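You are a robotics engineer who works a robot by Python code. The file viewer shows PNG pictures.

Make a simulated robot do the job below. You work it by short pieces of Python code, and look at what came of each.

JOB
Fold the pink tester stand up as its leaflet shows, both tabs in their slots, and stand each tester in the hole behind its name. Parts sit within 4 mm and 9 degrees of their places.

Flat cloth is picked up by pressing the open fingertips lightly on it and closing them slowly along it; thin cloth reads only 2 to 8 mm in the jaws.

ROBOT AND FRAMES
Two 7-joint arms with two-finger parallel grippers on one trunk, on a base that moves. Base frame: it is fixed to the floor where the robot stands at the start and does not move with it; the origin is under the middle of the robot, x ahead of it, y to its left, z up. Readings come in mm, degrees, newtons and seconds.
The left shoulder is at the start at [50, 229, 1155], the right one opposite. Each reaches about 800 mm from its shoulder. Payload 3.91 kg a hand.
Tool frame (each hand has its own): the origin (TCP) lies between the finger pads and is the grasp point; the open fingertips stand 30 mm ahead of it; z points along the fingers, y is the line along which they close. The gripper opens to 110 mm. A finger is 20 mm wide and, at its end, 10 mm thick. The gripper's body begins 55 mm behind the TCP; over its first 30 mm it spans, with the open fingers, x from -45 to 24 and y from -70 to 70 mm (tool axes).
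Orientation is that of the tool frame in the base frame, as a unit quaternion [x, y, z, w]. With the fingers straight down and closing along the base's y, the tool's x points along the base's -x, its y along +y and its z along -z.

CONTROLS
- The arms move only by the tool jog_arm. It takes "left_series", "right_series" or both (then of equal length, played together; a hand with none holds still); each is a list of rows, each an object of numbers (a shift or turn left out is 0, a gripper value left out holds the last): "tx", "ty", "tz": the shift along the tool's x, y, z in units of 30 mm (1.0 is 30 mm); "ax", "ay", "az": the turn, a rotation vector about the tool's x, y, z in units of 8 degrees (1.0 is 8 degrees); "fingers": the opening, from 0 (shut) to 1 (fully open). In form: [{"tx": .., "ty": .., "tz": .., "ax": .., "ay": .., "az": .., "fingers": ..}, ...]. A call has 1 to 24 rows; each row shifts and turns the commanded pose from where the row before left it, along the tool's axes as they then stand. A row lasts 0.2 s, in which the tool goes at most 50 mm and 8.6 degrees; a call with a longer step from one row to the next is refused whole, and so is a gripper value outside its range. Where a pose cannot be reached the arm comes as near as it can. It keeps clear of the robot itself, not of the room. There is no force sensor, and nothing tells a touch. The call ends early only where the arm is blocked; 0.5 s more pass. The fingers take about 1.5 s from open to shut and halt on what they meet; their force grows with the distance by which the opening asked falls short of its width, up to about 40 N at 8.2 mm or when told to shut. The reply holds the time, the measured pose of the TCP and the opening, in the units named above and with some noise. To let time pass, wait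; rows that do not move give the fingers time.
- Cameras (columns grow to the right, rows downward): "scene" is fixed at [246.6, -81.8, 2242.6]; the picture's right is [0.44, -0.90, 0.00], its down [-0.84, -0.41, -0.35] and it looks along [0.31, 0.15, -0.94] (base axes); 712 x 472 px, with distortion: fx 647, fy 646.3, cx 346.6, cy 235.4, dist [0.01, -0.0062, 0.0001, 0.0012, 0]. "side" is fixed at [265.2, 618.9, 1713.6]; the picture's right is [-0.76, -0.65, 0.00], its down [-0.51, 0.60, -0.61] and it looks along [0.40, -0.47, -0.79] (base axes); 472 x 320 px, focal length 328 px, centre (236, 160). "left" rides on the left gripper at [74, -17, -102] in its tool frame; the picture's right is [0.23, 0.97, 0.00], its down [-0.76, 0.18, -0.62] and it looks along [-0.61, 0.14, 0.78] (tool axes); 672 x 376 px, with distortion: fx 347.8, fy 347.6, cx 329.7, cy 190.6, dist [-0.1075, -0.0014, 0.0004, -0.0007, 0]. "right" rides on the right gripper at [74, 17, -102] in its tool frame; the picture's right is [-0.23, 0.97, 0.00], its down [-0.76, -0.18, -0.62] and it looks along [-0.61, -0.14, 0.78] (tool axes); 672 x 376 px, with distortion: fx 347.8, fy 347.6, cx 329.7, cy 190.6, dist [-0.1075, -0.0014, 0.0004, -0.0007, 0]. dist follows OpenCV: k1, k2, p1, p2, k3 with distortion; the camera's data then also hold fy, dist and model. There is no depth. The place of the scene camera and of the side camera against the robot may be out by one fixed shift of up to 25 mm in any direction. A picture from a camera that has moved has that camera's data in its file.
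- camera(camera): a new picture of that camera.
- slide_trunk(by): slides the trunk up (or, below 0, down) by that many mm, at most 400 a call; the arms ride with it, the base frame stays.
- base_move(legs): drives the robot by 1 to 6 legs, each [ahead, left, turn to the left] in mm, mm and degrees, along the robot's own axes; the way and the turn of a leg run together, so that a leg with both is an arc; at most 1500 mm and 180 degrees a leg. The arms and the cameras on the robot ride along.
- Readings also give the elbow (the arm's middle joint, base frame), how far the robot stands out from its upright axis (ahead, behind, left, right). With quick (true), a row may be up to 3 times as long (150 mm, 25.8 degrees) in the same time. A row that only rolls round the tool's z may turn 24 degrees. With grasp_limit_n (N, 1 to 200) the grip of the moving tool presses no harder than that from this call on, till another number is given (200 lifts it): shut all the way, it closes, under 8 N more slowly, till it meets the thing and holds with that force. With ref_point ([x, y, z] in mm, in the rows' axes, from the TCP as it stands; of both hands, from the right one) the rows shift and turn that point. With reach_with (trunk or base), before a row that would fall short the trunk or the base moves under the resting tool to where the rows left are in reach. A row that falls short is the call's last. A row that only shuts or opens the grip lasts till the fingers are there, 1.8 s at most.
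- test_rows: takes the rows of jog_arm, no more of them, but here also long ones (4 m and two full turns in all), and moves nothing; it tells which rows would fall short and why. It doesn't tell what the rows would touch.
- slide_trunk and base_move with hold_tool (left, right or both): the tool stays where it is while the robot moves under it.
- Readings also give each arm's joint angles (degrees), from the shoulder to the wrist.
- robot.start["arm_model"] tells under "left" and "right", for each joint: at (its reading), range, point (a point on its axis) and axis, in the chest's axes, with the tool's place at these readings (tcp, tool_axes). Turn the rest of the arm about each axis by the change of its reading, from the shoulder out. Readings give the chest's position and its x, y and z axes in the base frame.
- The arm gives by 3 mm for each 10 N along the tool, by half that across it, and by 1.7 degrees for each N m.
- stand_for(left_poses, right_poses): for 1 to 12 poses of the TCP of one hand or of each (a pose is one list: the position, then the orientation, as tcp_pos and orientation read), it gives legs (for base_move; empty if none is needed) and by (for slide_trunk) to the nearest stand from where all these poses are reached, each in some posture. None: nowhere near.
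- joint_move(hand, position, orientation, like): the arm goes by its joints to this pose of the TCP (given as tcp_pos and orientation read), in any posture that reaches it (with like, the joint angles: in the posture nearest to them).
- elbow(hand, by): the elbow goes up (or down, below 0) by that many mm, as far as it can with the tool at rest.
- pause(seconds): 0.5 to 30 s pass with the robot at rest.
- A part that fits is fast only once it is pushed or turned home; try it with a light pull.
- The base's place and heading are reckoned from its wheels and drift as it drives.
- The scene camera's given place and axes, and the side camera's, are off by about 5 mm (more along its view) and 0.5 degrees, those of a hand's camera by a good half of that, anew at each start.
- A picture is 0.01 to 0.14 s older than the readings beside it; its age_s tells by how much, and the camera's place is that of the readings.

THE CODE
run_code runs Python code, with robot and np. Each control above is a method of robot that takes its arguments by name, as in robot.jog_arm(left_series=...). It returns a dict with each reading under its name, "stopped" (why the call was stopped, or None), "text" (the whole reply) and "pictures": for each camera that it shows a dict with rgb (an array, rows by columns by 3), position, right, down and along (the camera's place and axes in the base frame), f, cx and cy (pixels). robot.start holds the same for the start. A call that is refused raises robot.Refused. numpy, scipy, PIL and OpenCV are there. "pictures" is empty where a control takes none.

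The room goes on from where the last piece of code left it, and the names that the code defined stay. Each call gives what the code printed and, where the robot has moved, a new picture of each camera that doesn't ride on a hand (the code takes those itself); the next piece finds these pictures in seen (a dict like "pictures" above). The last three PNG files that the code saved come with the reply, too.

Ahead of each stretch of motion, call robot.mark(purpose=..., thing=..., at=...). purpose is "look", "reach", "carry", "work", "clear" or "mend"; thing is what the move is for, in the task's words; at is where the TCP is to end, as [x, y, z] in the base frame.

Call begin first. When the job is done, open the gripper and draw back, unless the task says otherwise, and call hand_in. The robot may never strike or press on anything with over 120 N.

Request:
begin()

```text
The code runs in /workdir/runs/start0.
time_s: 0.0
left_tcp_pos: [414.2, 275.4, 1102.3]
left_orientation: [-0.001, 1.0, 0.0, 0.0]
left_gripper_width: 109.9
left_joint angles: [92.4, 57.6, -67.0, 107.7, 99.4, -113.3, 52.4]
left_elbow: [230.1, 479.7, 1169.0]
right_tcp_pos: [405.3, -99.8, 1080.5]
right_orientation: [0.0, 1.0, 0.0, 0.0]
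right_gripper_width: 110.0
right_joint angles: [110.9, 32.9, -93.5, 106.9, -70.9, 92.5, -106.1]
right_elbow: [303.9, -381.7, 1249.0]
trunk travel left (down, up): [-375.0, 128.0]
robot x, y, heading: [0.5, -0.6, 0.1]
stands out: [462.0, 295.0, 550.0, 439.0]
chest position: [-1.0, -0.8, 1155.6]
chest axes: [[1.0, 0.0, 0.0], [0.0, 1.0, 0.0], [0.0, 0.0, 1.0]]
at 0 s; pictures: scene, side
```

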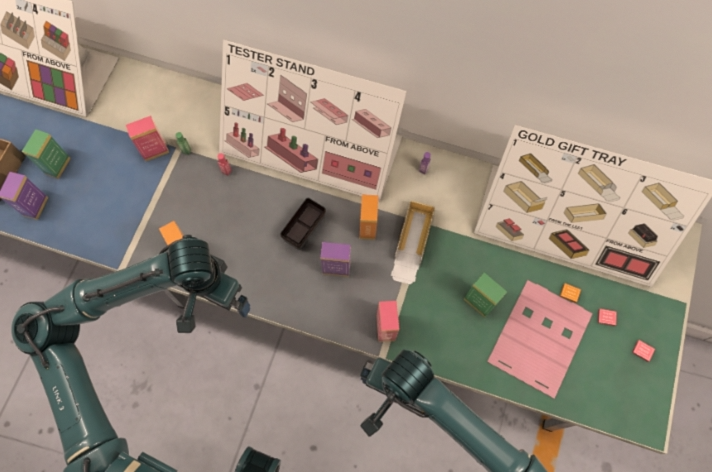

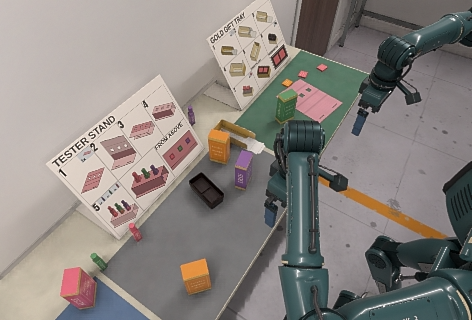

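```python
import numpy as np, cv2
from PIL import Image
print(robot.start.keys())
for k,v in robot.start.items():
    if k not in('pictures',): print(k, v if k!='text' else '')
P=robot.start['pictures']
for k,p in P.items():
    print(k,{a:b for a,b in p.items() if a!='rgb'})
def crop(p,box,s,name):
    im=Image.fromarray(p['rgb'] if isinstance(p,dict) else p).crop(box)
    im=im.resize((int(im.width*s),int(im.height*s)),Image.LANCZOS); im.save(name)
crop(P['scene'],(210,30,420,210),5,'a.png')
crop(P['scene'],(460,250,680,420),5,'b.png')
crop(P['side'],(40,60,220,250),5,'c.png')
```

```text
dict_keys(['stopped', 'text', 'time_s', 'left_tcp_pos', 'left_orientation', 'left_gripper_width', 'left_joint angles', 'left_elbow', 'right_tcp_pos', 'right_orientation', 'right_gripper_width', 'right_joint angles', 'right_elbow', 'trunk travel left (down, up)', 'robot x, y, heading', 'stands out', 'chest position', 'chest axes', 'pictures', 'arm_model'])
stopped None
text 
time_s 0.0
left_tcp_pos [414.2, 275.4, 1102.3]
left_orientation [-0.001, 1.0, 0.0, 0.0]
left_gripper_width 109.9
left_joint angles [92.4, 57.6, -67.0, 107.7, 99.4, -113.3, 52.4]
left_elbow [230.1, 479.7, 1169.0]
right_tcp_pos [405.3, -99.8, 1080.5]
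right_orientation [0.0, 1.0, 0.0, 0.0]
right_gripper_width 110.0
right_joint angles [110.9, 32.9, -93.5, 106.9, -70.9, 92.5, -106.1]
right_elbow [303.9, -381.7, 1249.0]
trunk travel left (down, up) [-375.0, 128.0]
robot x, y, heading [0.5, -0.6, 0.1]
stands out [462.0, 295.0, 550.0, 439.0]
chest position [-1.0, -0.8, 1155.6]
chest axes [[1.0, 0.0, 0.0], [0.0, 1.0, 0.0], [0.0, 0.0, 1.0]]
arm_model {'left': {'at': [92.35, 57.55, -66.96, 107.7, 99.41, -113.33, 52.42], 'range': [[-66.0, 170.0], [-23.0, 147.0], [-147.0, 147.0], [2.0, 144.0], [-164.0, 164.0], [-115.0, 115.0], [-172.0, 172.0]], 'point': [[50.0, 164.6, 0.0], [50.0, 229.0, 0.0], [99.9, 307.5, 2.1], [231.4, 480.7, 15.3], [300.1, 424.0, 56.3], [414.5, 275.7, 137.2], [414.5, 275.7, 82.2]], 'axis': [[0.0, -1.0, 0.0], [-0.0411, 0.0, 0.9992], [-0.5361, -0.8439, -0.022], [0.3679, -0.21, -0.9058], [-0.5608, 0.7269, -0.3963], [-0.7919, -0.6107, 0.0005], [0.0001, 0.0006, 1.0]], 'slides': [False, False, False, False, False, False, False], 'tcp': [414.4, 275.6, -52.8], 'tool_axes': [[-1.0, -0.001, 0.0001], [-0.001, 1.0, -0.0006], [-0.0001, -0.0006, -1.0]]}, 'right': {'at': [110.93, 32.93, -93.46, 106.92, -70.91, 92.54, -106.07], 'range': [[-66.0, 170.0], [-23.0, 147.0], [-147.0, 147.0], [2.0, 144.0], [-164.0, 164.0], [-115.0, 115.0], [-172.0, 172.0]], 'point': [[50.0, -164.6, 0.0], [50.0, -229.0, 0.0], [122.9, -279.6, 27.9], [303.6, -380.8, 95.7], [348.3, -294.2, 106.5], [404.9, -98.4, 115.5], [404.9, -98.4, 60.5]], 'axis': [[0.0, -1.0, 0.0], [0.3572, 0.0, -0.934], [0.784, -0.5436, 0.2998], [-0.3259, 0.0506, 0.9441], [0.2774, 0.9597, 0.0443], [-0.9607, 0.2776, 0.0], [0.0001, 0.0, -1.0]], 'slides': [False, False, False, False, False, False, False], 'tcp': [404.9, -98.4, -74.5], 'tool_axes': [[-1.0, 0.0008, -0.0001], [0.0008,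 1.0, 0.0], [0.0001, 0.0, -1.0]]}}
scene {'position': array([ 246.6,  -81.8, 2242.6]), 'right': array([ 0.436, -0.9  ,  0.   ]), 'down': array([-0.8434, -0.4085, -0.3491]), 'along': array([ 0.3141,  0.1522, -0.9371]), 'f': 647.0, 'cx': 346.6, 'cy': 235.4, 'fy': 646.3, 'dist': array([ 0.01  , -0.0062,  0.0001,  0.0012,  0.    ]), 'model': 'radial', 'age_s': 0.097}
right {'position': array([ 331.8,  -80.9, 1183.9]), 'right': array([ 2.279e-01,  9.737e-01, -5.000e-04]), 'down': array([ 0.7614, -0.1779,  0.6233]), 'along': array([ 0.6069, -0.1425, -0.7819]), 'f': 347.8, 'cx': 329.7, 'cy': 190.6, 'fy': 347.6, 'dist': array([-0.1075, -0.0014,  0.0004, -0.0007,  0.    ]), 'model': 'radial', 'age_s': 0.043}
left {'position': array([ 340.5,  258.8, 1205.4]), 'right': array([-0.2285,  0.9735, -0.0021]), 'down': array([0.761 , 0.18  , 0.6232]), 'along': array([ 0.6071,  0.1408, -0.782 ]), 'f': 347.8, 'cx': 329.7, 'cy': 190.6, 'fy': 347.6, 'dist': array([-0.1075, -0.0014,  0.0004, -0.0007,  0.    ]), 'model': 'radial', 'age_s': 0.036}
side {'position': array([ 265.2,  618.9, 1713.6]), 'right': array([-0.7629, -0.6466,  0.    ]), 'down': array([-0.5115,  0.6035, -0.6116]), 'along': array([ 0.3955, -0.4666, -0.7911]), 'f': 327.6, 'cx': 236.0, 'cy': 160.0, 'age_s': 0.085}
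at 0 s; pictures: a.png, b.png, c.png
```

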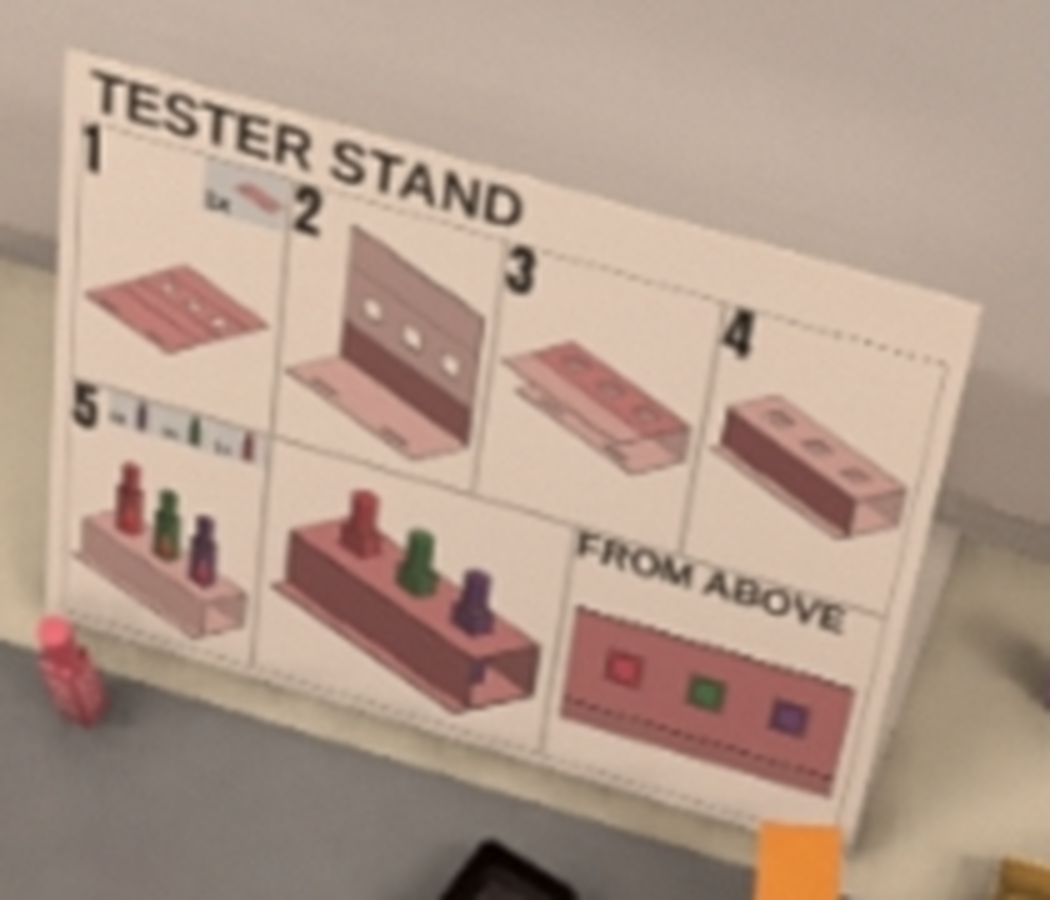

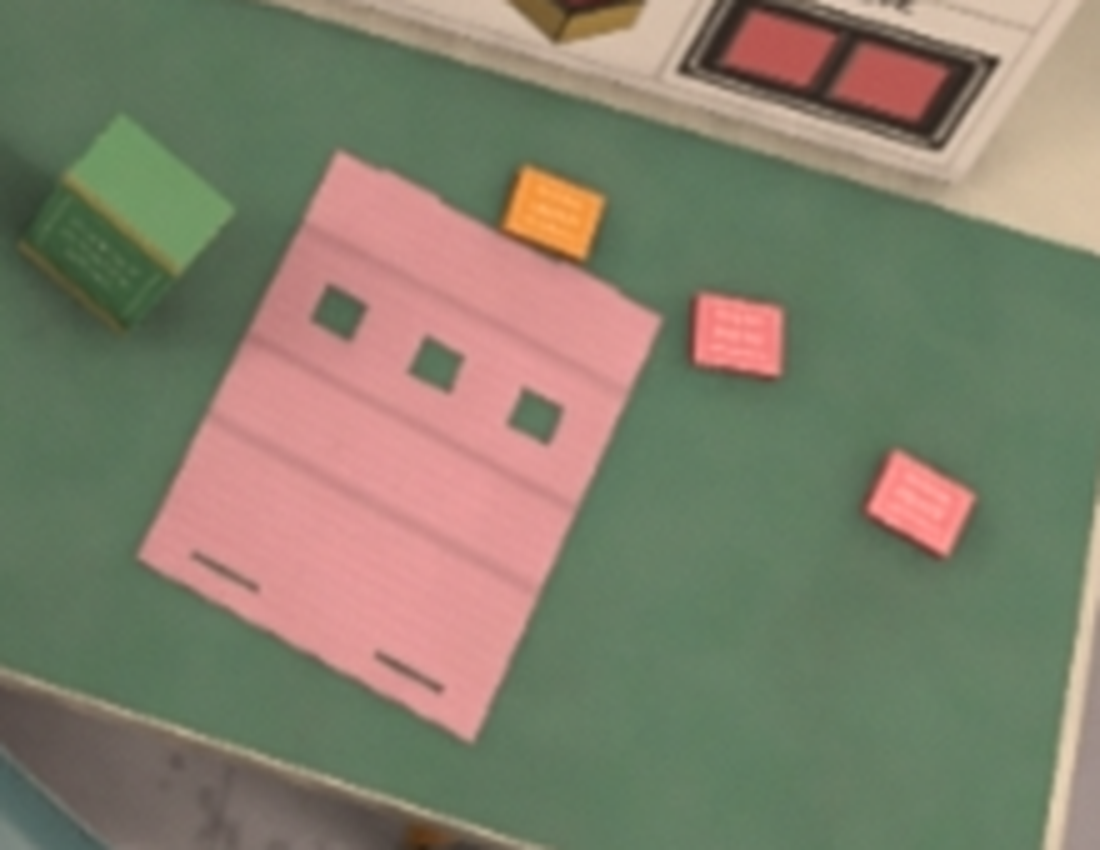

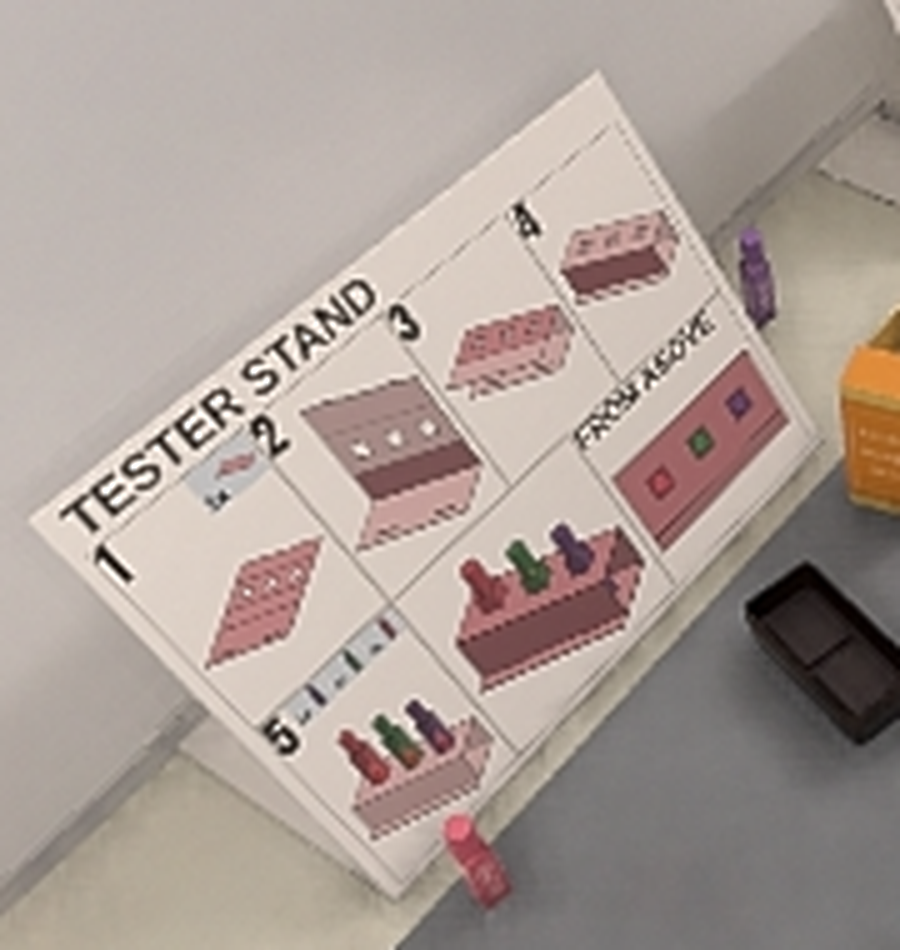

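```python
crop(P['left'],(0,0,672,376),2,'a.png')
crop(P['right'],(0,0,672,376),2,'b.png')
crop(P['scene'],(0,0,712,472),2,'c.png')
```

```text
at 0 s; pictures: a.png, b.png, c.png
```

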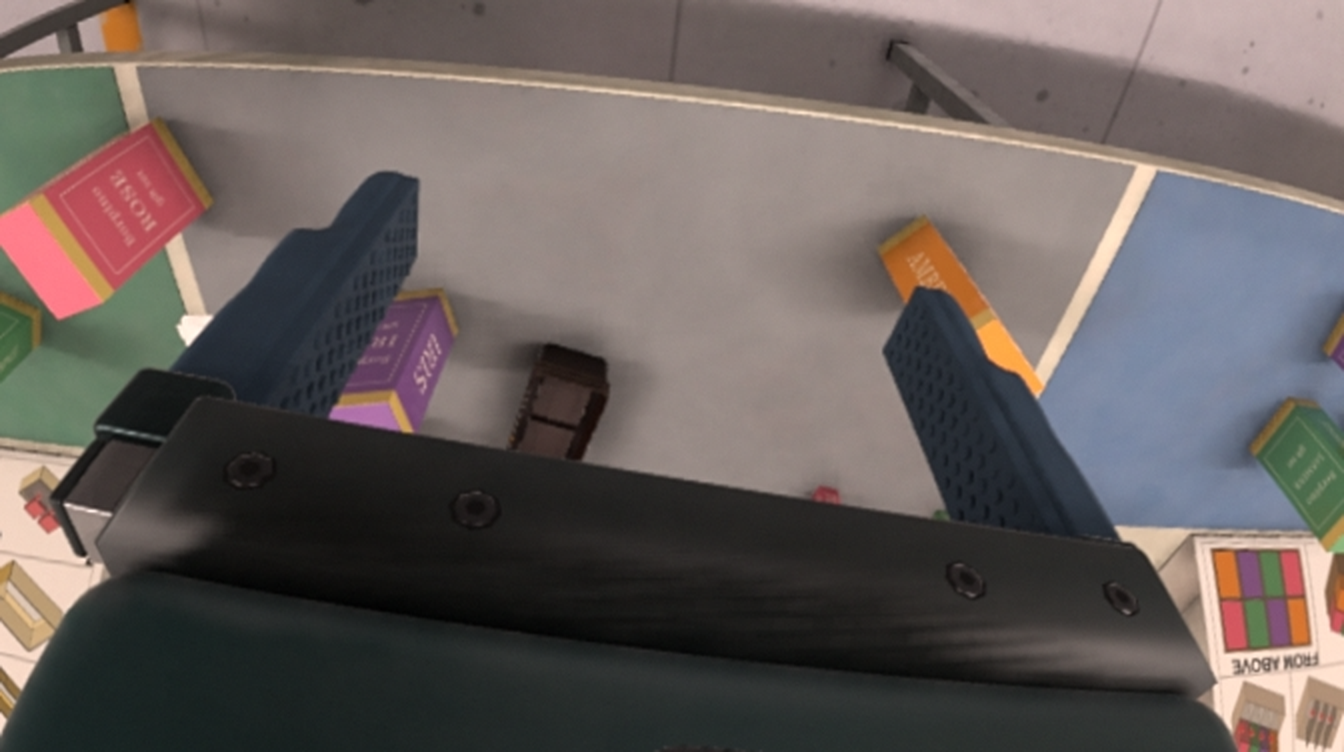

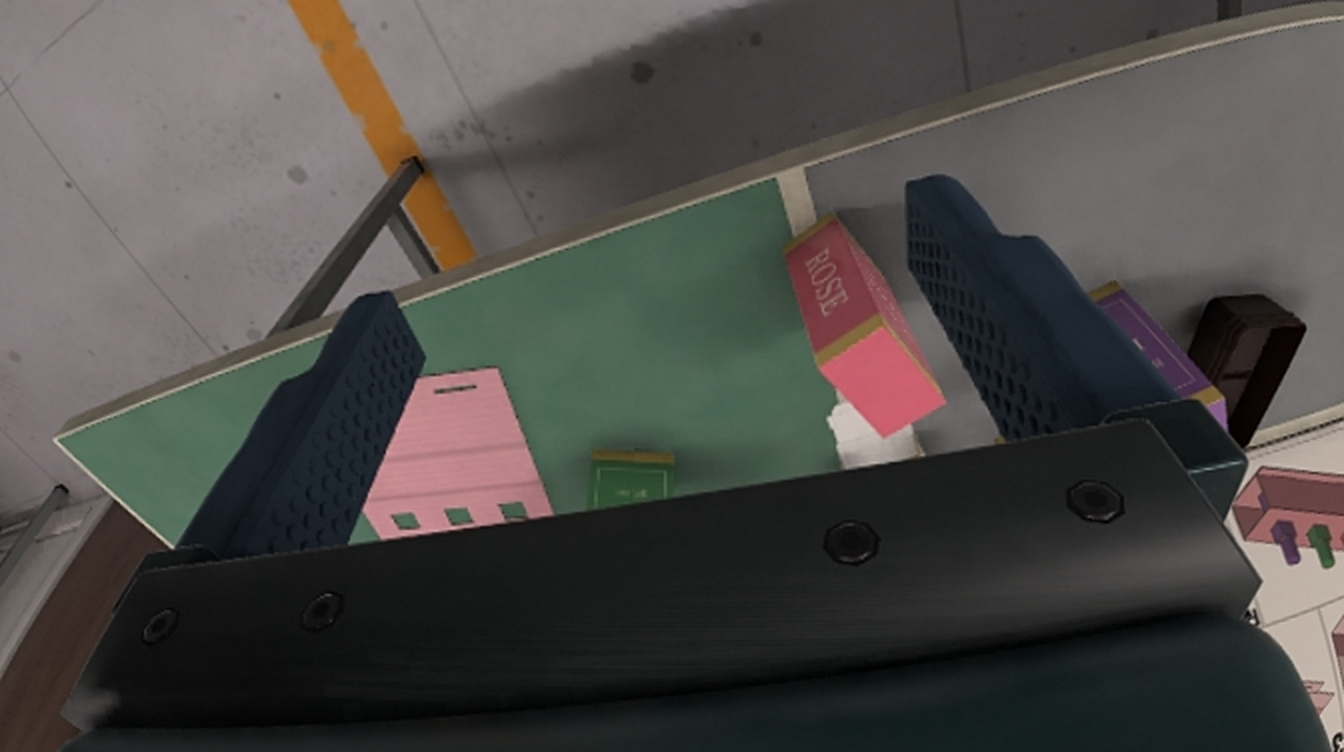

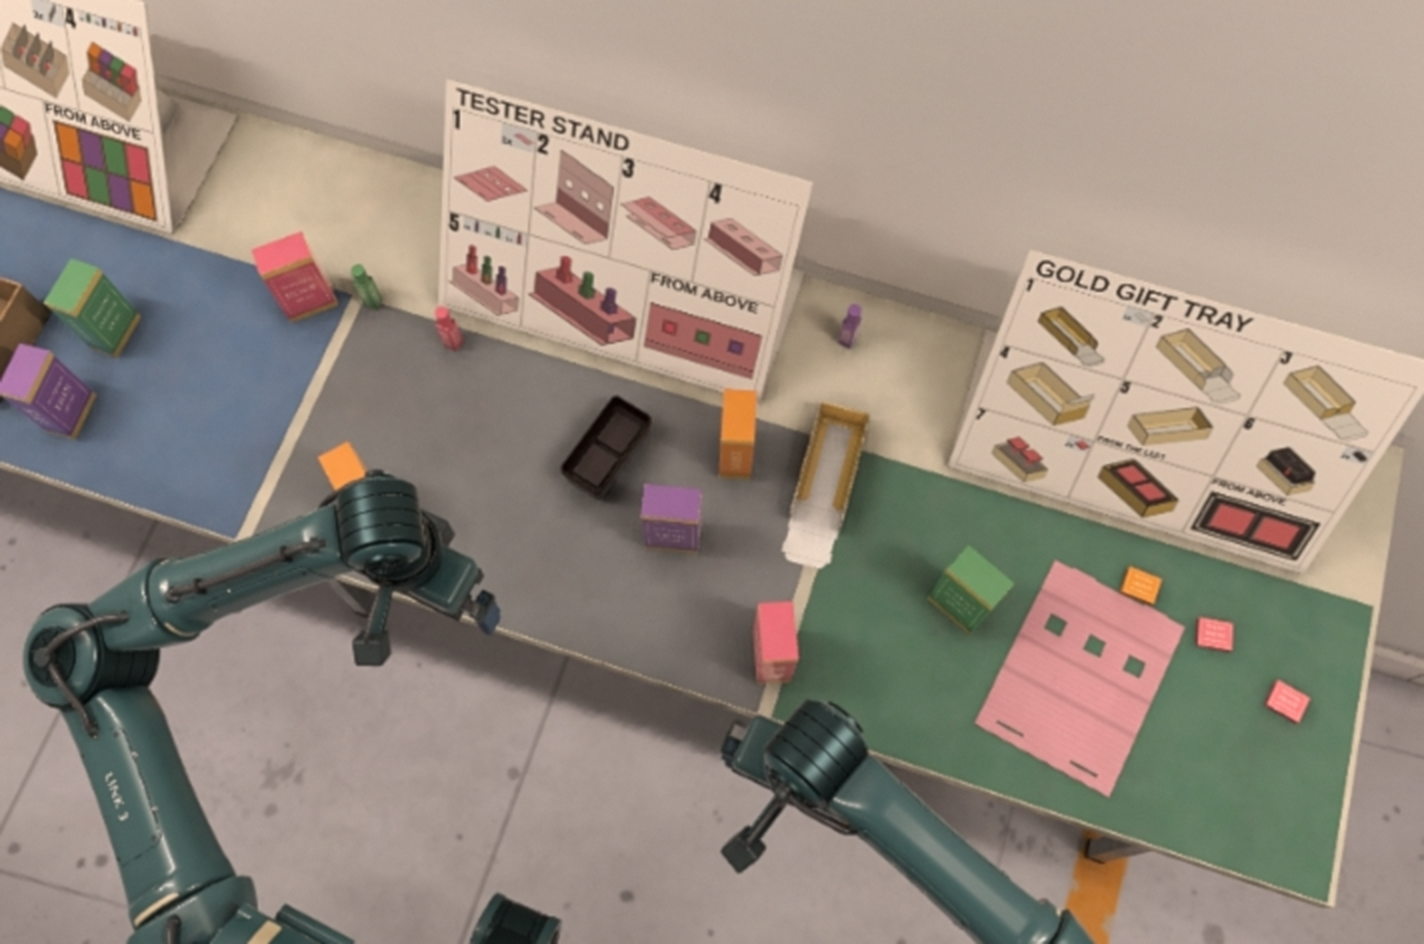

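```python
from scipy.spatial.transform import Rotation as Rot
def KD(p):
    K=np.array([[p['f'],0,p['cx']],[0,p.get('fy',p['f']),p['cy']],[0,0,1.]])
    d=np.array(p.get('dist',np.zeros(5)),float)
    return K,d
def RC(p): return np.array([p['right'],p['down'],p['along']],float)
def ray(p,uv):
    K,d=KD(p)
    n=cv2.undistortPointsIter(np.array(uv,float).reshape(1,1,2),K,d,None,None,(3,100,1e-9)).ravel()
    v=RC(p).T@np.array([n[0],n[1],1.]); return np.array(p['position'],float),v/np.linalg.norm(v)
def onz(p,uv,z):
    o,v=ray(p,uv); return o+v*(z-o[2])/v[2]
def proj(p,X):
    K,d=KD(p); X=np.atleast_2d(np.array(X,float))
    c=(X-p['position'])@RC(p).T
    uv,_=cv2.projectPoints(c,np.zeros(3),np.zeros(3),K,d); return uv.reshape(-1,2)
def tri(*obs):
    A=np.zeros((3,3));b=np.zeros(3);rs=[ray(p,uv) for p,uv in obs]
    for o,v in rs:
        M=np.eye(3)-np.outer(v,v);A+=M;b+=M@o
    X=np.linalg.solve(A,b)
    return X,[round(float(np.linalg.norm(np.cross(X-o,v))),1) for o,v in rs]
def zoom(p,box,s,name,grid=10,pts=None):
    from PIL import ImageDraw
    im=Image.fromarray(p['rgb']).crop(box)
    im=im.resize((int(im.width*s),int(im.height*s)),Image.BICUBIC)
    dr=ImageDraw.Draw(im)
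    if grid:
        for u in range(-(-box[0]//grid)*grid,box[2],grid):
            x=(u-box[0]+.5)*s; dr.line([(x,0),(x,6)],fill=(255,255,0)); dr.text((x+2,6),str(u),fill=(255,255,0))
        for v in range(-(-box[1]//grid)*grid,box[3],grid):
            y=(v-box[1]+.5)*s; dr.line([(0,y),(6,y)],fill=(255,255,0)); dr.text((8,y-5),str(v),fill=(255,255,0))
    if pts is not None:
        for u,v in np.atleast_2d(pts):
            x=(u-box[0]+.5)*s;y=(v-box[1]+.5)*s
            dr.line([(x-4,y),(x+4,y)],fill=(0,255,255)); dr.line([(x,y-4),(x,y+4)],fill=(0,255,255))
    im.save(name)
def un(box,s,x,y): return (box[0]+x/s-.5, box[1]+y/s-.5)
zoom(P['side'],(260,50,380,140),9,'a.png')
zoom(P['right'],(160,160,360,290),6,'b.png')
zoom(P['scene'],(480,270,610,405),8,'c.png')
```

```text
at 0 s; pictures: a.png, b.png, c.png
```

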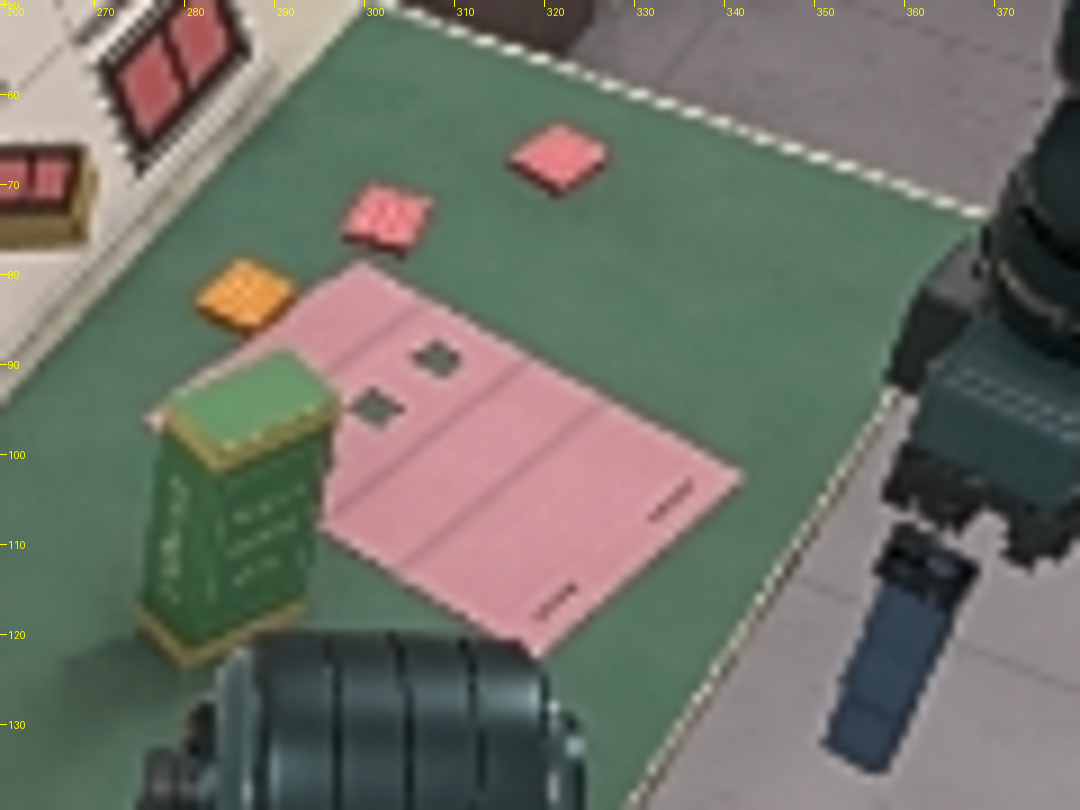

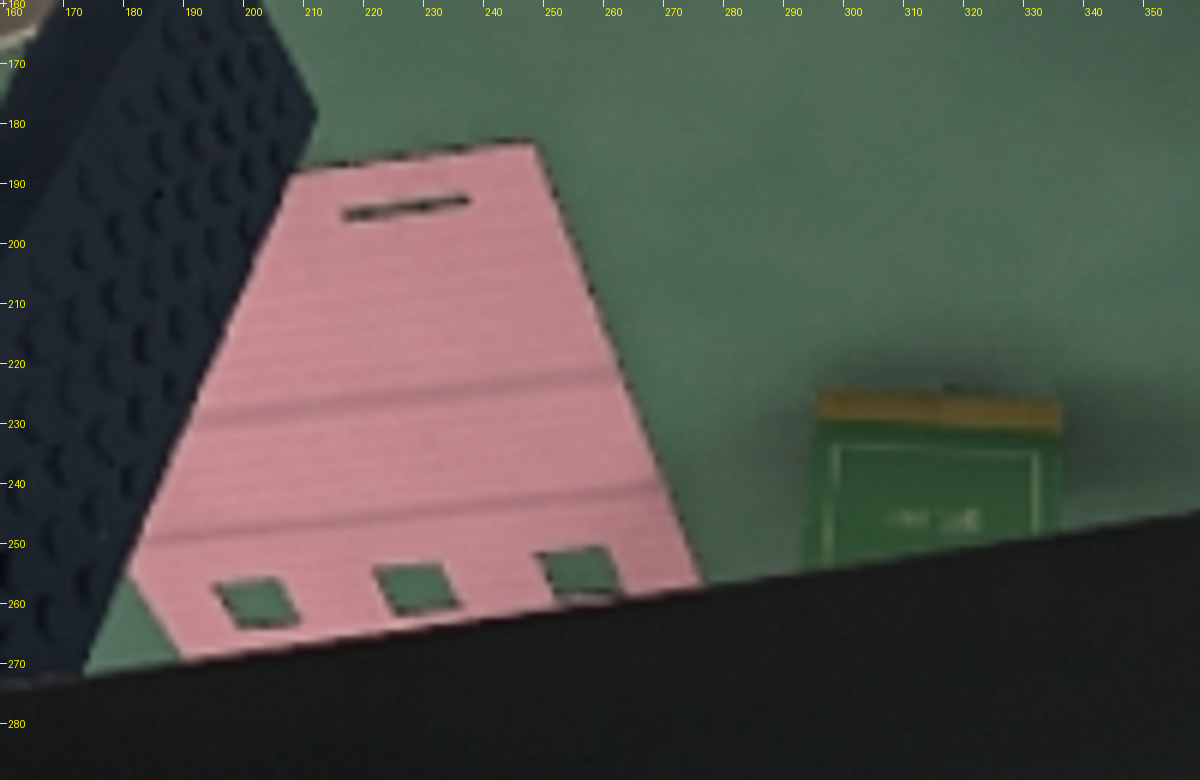

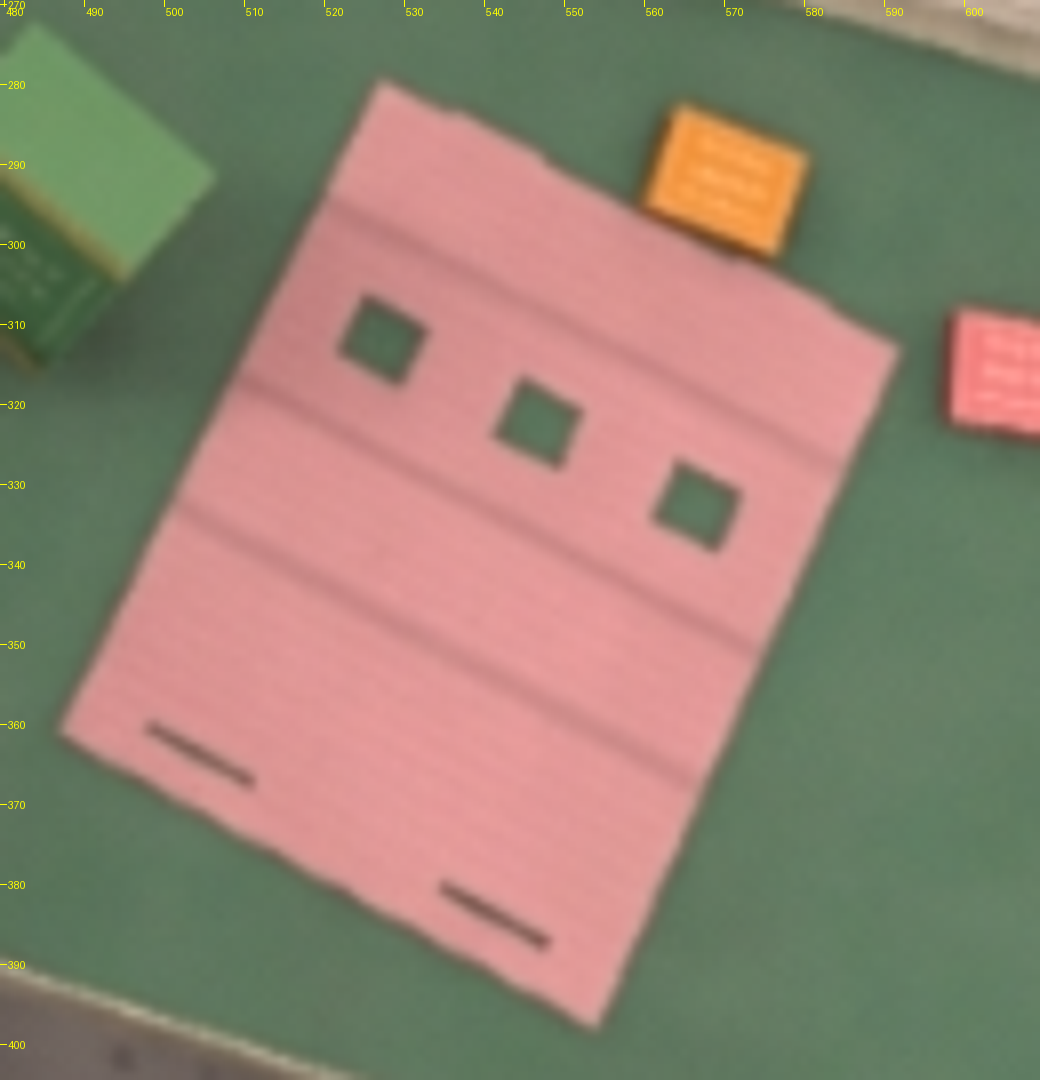

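```python
S=P['scene'];D=P['side'];Rr=P['right'];L=P['left']
bs=(480,270,610,405);bd=(260,50,380,140);br=(160,160,360,290)
s=lambda x,y:un(bs,8,x,y); d=lambda x,y:un(bd,9,x,y); r=lambda x,y:un(br,6,x,y)
print('NL',tri((S,s(58,733)),(Rr,r(535,142))), tri((S,s(58,733)),(D,d(537,660))),tri((Rr,r(535,142)),(D,d(537,660))))
print('NR',tri((S,s(596,1030)),(D,d(746,476))))
print('FR',tri((S,s(903,346)),(D,d(362,258))))
print('slotL',tri((S,s(200,755)),(Rr,r(407,208))),tri((S,s(200,755)),(D,d(556,602))),tri((Rr,r(407,208)),(D,d(556,602))))
print('h2',tri((S,s(538,422)),(Rr,r(418,589))),tri((S,s(538,422)),(D,d(375,407))),tri((Rr,r(418,589)),(D,d(375,407))))
print('h3',tri((S,s(697,505)),(Rr,r(257,603))),tri((S,s(697,505)),(D,d(436,358))),tri((Rr,r(257,603)),(D,d(436,358))))
# between hand cams: rose box base corners, purple
print('rosebase',tri((L,(158/2,119/2)),(Rr,(833/2,213/2))))
print('purple base',tri((L,(443/2,290/2)),(Rr,(1117/2,281/2))))
print('mat corner green', tri((L,(114/2,68/2)),(Rr,(777/2,178/2))))
print('mat corner grey', tri((L,(137/2,66/2)),(Rr,(807/2,167/2))))
```

```text
NL (array([ 597.84747953, -259.48331825,  792.50220995]), [2.6, 2.6]) (array([ 592.51320419, -255.46018033,  811.30045173]), [2.3, 2.3]) (array([ 589.19390639, -256.55730441,  807.14461247]), [2.7, 2.7])
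NR (array([ 581.40788579, -414.56376843,  811.30321416]), [2.3, 2.3])
FR (array([ 796.37794629, -428.72941975,  814.06937729]), [2.6, 2.6])
slotL (array([ 608.73041106, -296.88937708,  794.16937769]), [2.7, 2.7]) (array([ 604.93169287, -292.91701192,  809.05194492]), [1.9, 1.9]) (array([ 602.97244219, -295.68956575,  803.37571733]), [2.5, 2.5])
h2 (array([ 737.58675838, -349.3240427 ,  797.17660973]), [3.2, 3.2]) (array([ 732.28781198, -344.11381959,  813.02935117]), [1.8, 1.8]) (array([ 733.60386173, -351.33648268,  802.32866105]), [3.0, 3.0])
h3 (array([ 733.68250073, -397.73888089,  797.70593579]), [3.9, 3.9]) (array([ 729.77242087, -391.92046033,  812.16057326]), [1.6, 1.6]) (array([ 733.06505397, -403.07472298,  798.53226768]), [2.8, 2.8])
rosebase (array([529.62175762, -19.3008641 , 793.8187009 ]), [1.3, 1.3])
purple base (array([617.22102501, 168.37991814, 795.0317311 ]), [1.9, 1.9])
mat corner green (array([502.36806105, -49.34253181, 788.53136505]), [1.3, 1.3])
mat corner grey (array([498.39533812, -31.25493941, 790.57352455]), [1.4, 1.4])
at 0 s; pictures: none, as the robot has not moved
```

```python
np.set_printoptions(precision=1,suppress=True)
Z=797
pts=dict(NL=(58,733),NR=(596,1030),FR=(903,346),FL=(381,77),c1L=(176,506),c1R=(702,786),c2L=(240,378),c2R=(760,652),c3L=(328,201),c3R=(842,468),
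 h1=(384,340),h2=(538,422),h3=(697,505),h1a=(367,293),h1b=(431,328),h1c=(402,387),h1d=(336,351),sLa=(148,727),sLb=(254,783),sRa=(441,886),sRb=(549,944),tLa=(457,111),tLb=(541,154),tRa=(742,260),tRb=(826,302))
W={k:onz(S,s(*v),Z) for k,v in pts.items()}
o=W['NL'];ex=(W['FL']-W['NL']+W['FR']-W['NR']);ex/=np.linalg.norm(ex);ey=np.cross([0,0,1],ex)
print(ex*100,np.degrees(np.arctan2(ex[1],ex[0])))
for k,v in W.items(): print(k,v,np.array([(v-o)@ex,(v-o)@ey]))
for k,uv in dict(green_t=(372,303),red_t=(452,345),purple_t=(847,343),tabR=(1331,906),tabL=(0,470),tabmid=(760,712),tabFR=(1403,448),leafA=(951,468),leafB=(1300,572),tleafA=(441,318),tleafB=(760,401),gb1=(927,594),gb2=(970,630),rose1=(755,682),rose2=(795,680),orsoap=(1142,585),p1=(1215,634),p2=(1288,701)).items():
    print(k,onz(S,(uv[0]/2-.25,uv[1]/2-.25),795))
# rectified map
def ortho(p,x0,x1,y0,y1,z,res,name=None):
    xs=np.arange(x1,x0,-res);ys=np.arange(y1,y0,-res)
    G=np.array([[x,y,z] for x in xs for y in ys])
    uv=proj(p,G).astype(np.float32).reshape(len(xs),len(ys),2)
    im=cv2.remap(p['rgb'],uv[...,0],uv[...,1],cv2.INTER_CUBIC)
    from PIL import ImageDraw
    I=Image.fromarray(im);dr=ImageDraw.Draw(I)
    st=100 if res>0.7 else 20
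    for x in range(int(-(-x0//st)*st),int(x1),st):
        yy=(x1-x)/res; dr.line([(0,yy),(8,yy)],fill=(255,255,0));dr.text((10,yy-5),str(x),fill=(255,255,0))
    for y in range(int(-(-y0//st)*st),int(y1),st):
        xx=(y1-y)/res; dr.line([(xx,0),(xx,8)],fill=(255,255,0));dr.text((xx+2,8),str(y),fill=(255,255,0))
    if name: I.save(name)
    return im
ortho(S,300,1200,-900,900,795,1.3,'a.png');
```

```text
[99.8 -6.7  0. ] -3.848863060447624
NL [ 598.4 -256.9  797. ] [0. 0.]
NR [ 587.2 -417.7  797. ] [  -0.4 -161.2]
FR [ 805.7 -432.5  797. ] [ 218.7 -161.3]
FL [ 816.2 -271.5  797. ] [218.4   0.1]
c1L [ 672.3 -263.4  797. ] [74.2 -1.5]
c1R [ 662.4 -422.   797. ] [  75.  -160.4]
c2L [ 714.7 -266.5  797. ] [116.7  -1.7]
c2R [ 704.8 -424.4  797. ] [ 117.4 -159.9]
c3L [ 774.6 -270.7  797. ] [176.7  -1.9]
c3R [ 764.5 -428.2  797. ] [ 177.2 -159.8]
h1 [ 743.  -299.4  797. ] [147.2 -32.7]
h2 [ 739.6 -346.8  797. ] [146.9 -80.2]
h3 [ 736.6 -395.   797. ] [ 147.2 -128.5]
h1a [ 753.8 -290.3  797. ] [157.4 -22.8]
h1b [ 752.1 -310.2  797. ] [157.  -42.8]
h1c [ 732.3 -308.7  797. ] [137.2 -42.7]
h1d [ 734.  -288.3  797. ] [137.4 -22.1]
sLa [ 610.8 -278.8  797. ] [ 13.9 -20.9]
sLb [ 609.2 -310.7  797. ] [ 14.4 -52.9]
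sRa [ 605.2 -366.7  797. ] [  14.2 -109. ]
sRb [ 603.3 -398.5  797. ] [  14.5 -140.9]
tLa [ 816.2 -294.8  797. ] [219.8 -23.2]
tLb [ 814.5 -321.   797. ] [220.  -49.4]
tRa [ 809.8 -383.3  797. ] [ 219.4 -111.8]
tRb [ 808.5 -408.8  797. ] [ 219.8 -137.4]
green_t [758.8 615.  795. ]
red_t [751.7 495.8 795. ]
purple_t [967.4  56.4 795. ]
tabR [ 583.5 -666.5  795. ]
tabL [372.3 899.3 795. ]
tabmid [505.8 -38.3 795. ]
tabFR [1128.7 -597.5  795. ]
leafA [ 869.5 -121.3  795. ]
leafB [ 925.4 -531.7  795. ]
tleafA [778.3 526.6 795. ]
tleafB [849.4 120.5 795. ]
gb1 [ 713.1 -154.3  795. ]
gb2 [ 695.1 -214.4  795. ]
rose1 [534.  -19.1 795. ]
rose2 [555.7 -58.6 795. ]
orsoap [ 831.1 -373.   795. ]
p1 [ 812.3 -466.3  795. ]
p2 [ 774.4 -562.8  795. ]
at 0 s; pictures: a.png
```

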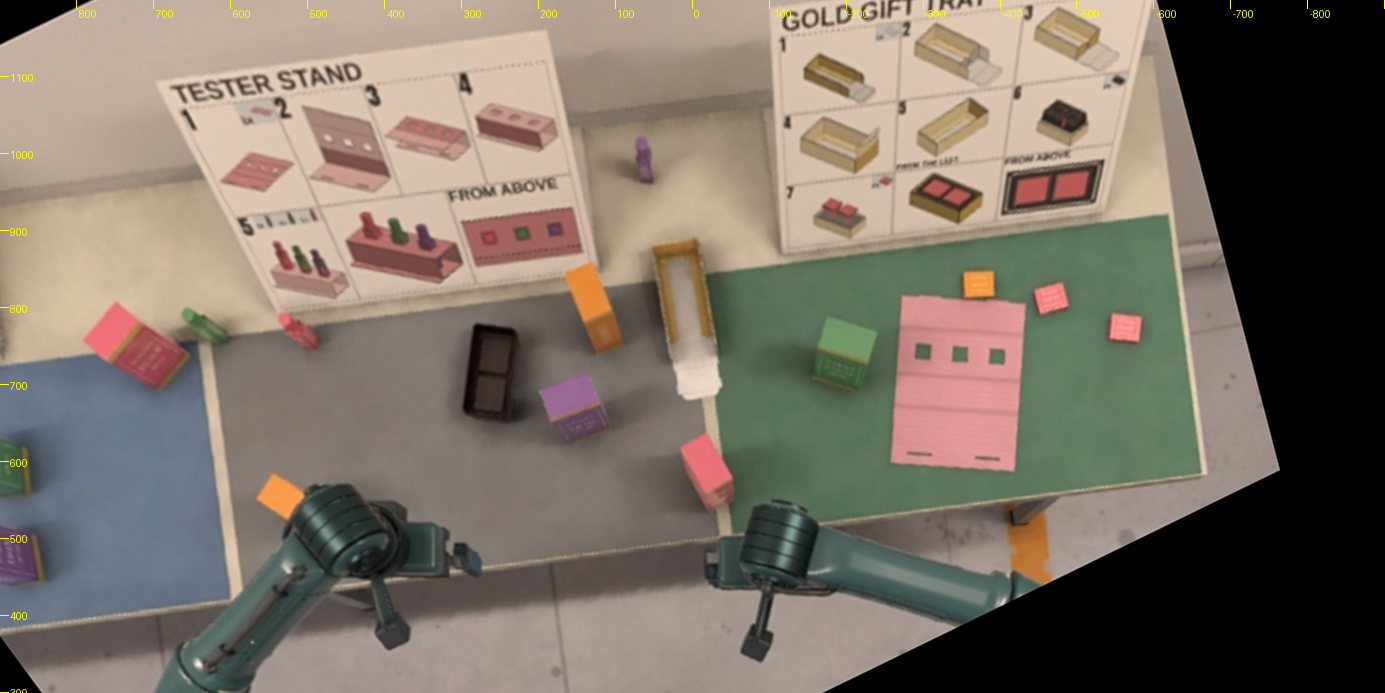

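```python
zoom(S,(110,105,250,260),7,'a.png')
zoom(S,(270,140,520,350),5,'b.png')
zoom(D,(50,90,300,320),5,'c.png')
AM=robot.start['arm_model']
def fk(h,q,full=False):
    m=AM[h];R=np.eye(3);t=np.zeros(3);pts=[];axs=[]
    for i in range(7):
        a=np.array(m['axis'][i]);a=a/np.linalg.norm(a);p=np.array(m['point'][i])
        pts.append(R@p+t);axs.append(R@a)
        Ri=Rot.from_rotvec(a*np.radians(q[i]-m['at'][i])).as_matrix()
        t=R@(p-Ri@p)+t;R=R@Ri
    T=Rot.from_matrix(np.array(m['tool_axes']).T).as_matrix()
    if full: return R@np.array(m['tcp'])+t,R@T,np.array(pts),np.array(axs)
    return R@np.array(m['tcp'])+t,R@T
for h in('left','right'):
    print(h,fk(h,np.zeros(7),True))
```

```text
left (array([  50.,  229., -800.]), array([[-1., -0.,  0.],
       [-0.,  1.,  0.],
       [-0.,  0., -1.]]), array([[  50. ,  164.6,    0. ],
       [  50. ,  229. ,    0. ],
       [  50.1,  229. ,  -93. ],
       [  70.1,  229. , -310. ],
       [  50. ,  228.9, -406. ],
       [  50.1,  228.9, -610. ],
       [  50.1,  229. , -665. ]]), array([[ 0., -1.,  0.],
       [ 1.,  0.,  0.],
       [-0., -0.,  1.],
       [ 0., -1., -0.],
       [-0., -0.,  1.],
       [ 0., -1., -0.],
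       [-0., -0.,  1.]]))
right (array([  50., -229., -800.]), array([[-1.,  0., -0.],
       [ 0.,  1.,  0.],
       [ 0.,  0., -1.]]), array([[  50. , -164.6,    0. ],
       [  50. , -229. ,    0. ],
       [  50. , -229. ,  -93. ],
       [  70. , -229. , -310. ],
       [  50. , -229. , -406. ],
       [  50. , -229. , -610. ],
       [  50. , -229. , -665. ]]), array([[ 0., -1.,  0.],
       [-1.,  0.,  0.],
       [-0.,  0., -1.],
       [-0., -1., -0.],
       [-0.,  0., -1.],
       [-0., -1.,  0.],
       [-0.,  0., -1.]]))
at 0 s; pictures: a.png, b.png, c.png
```

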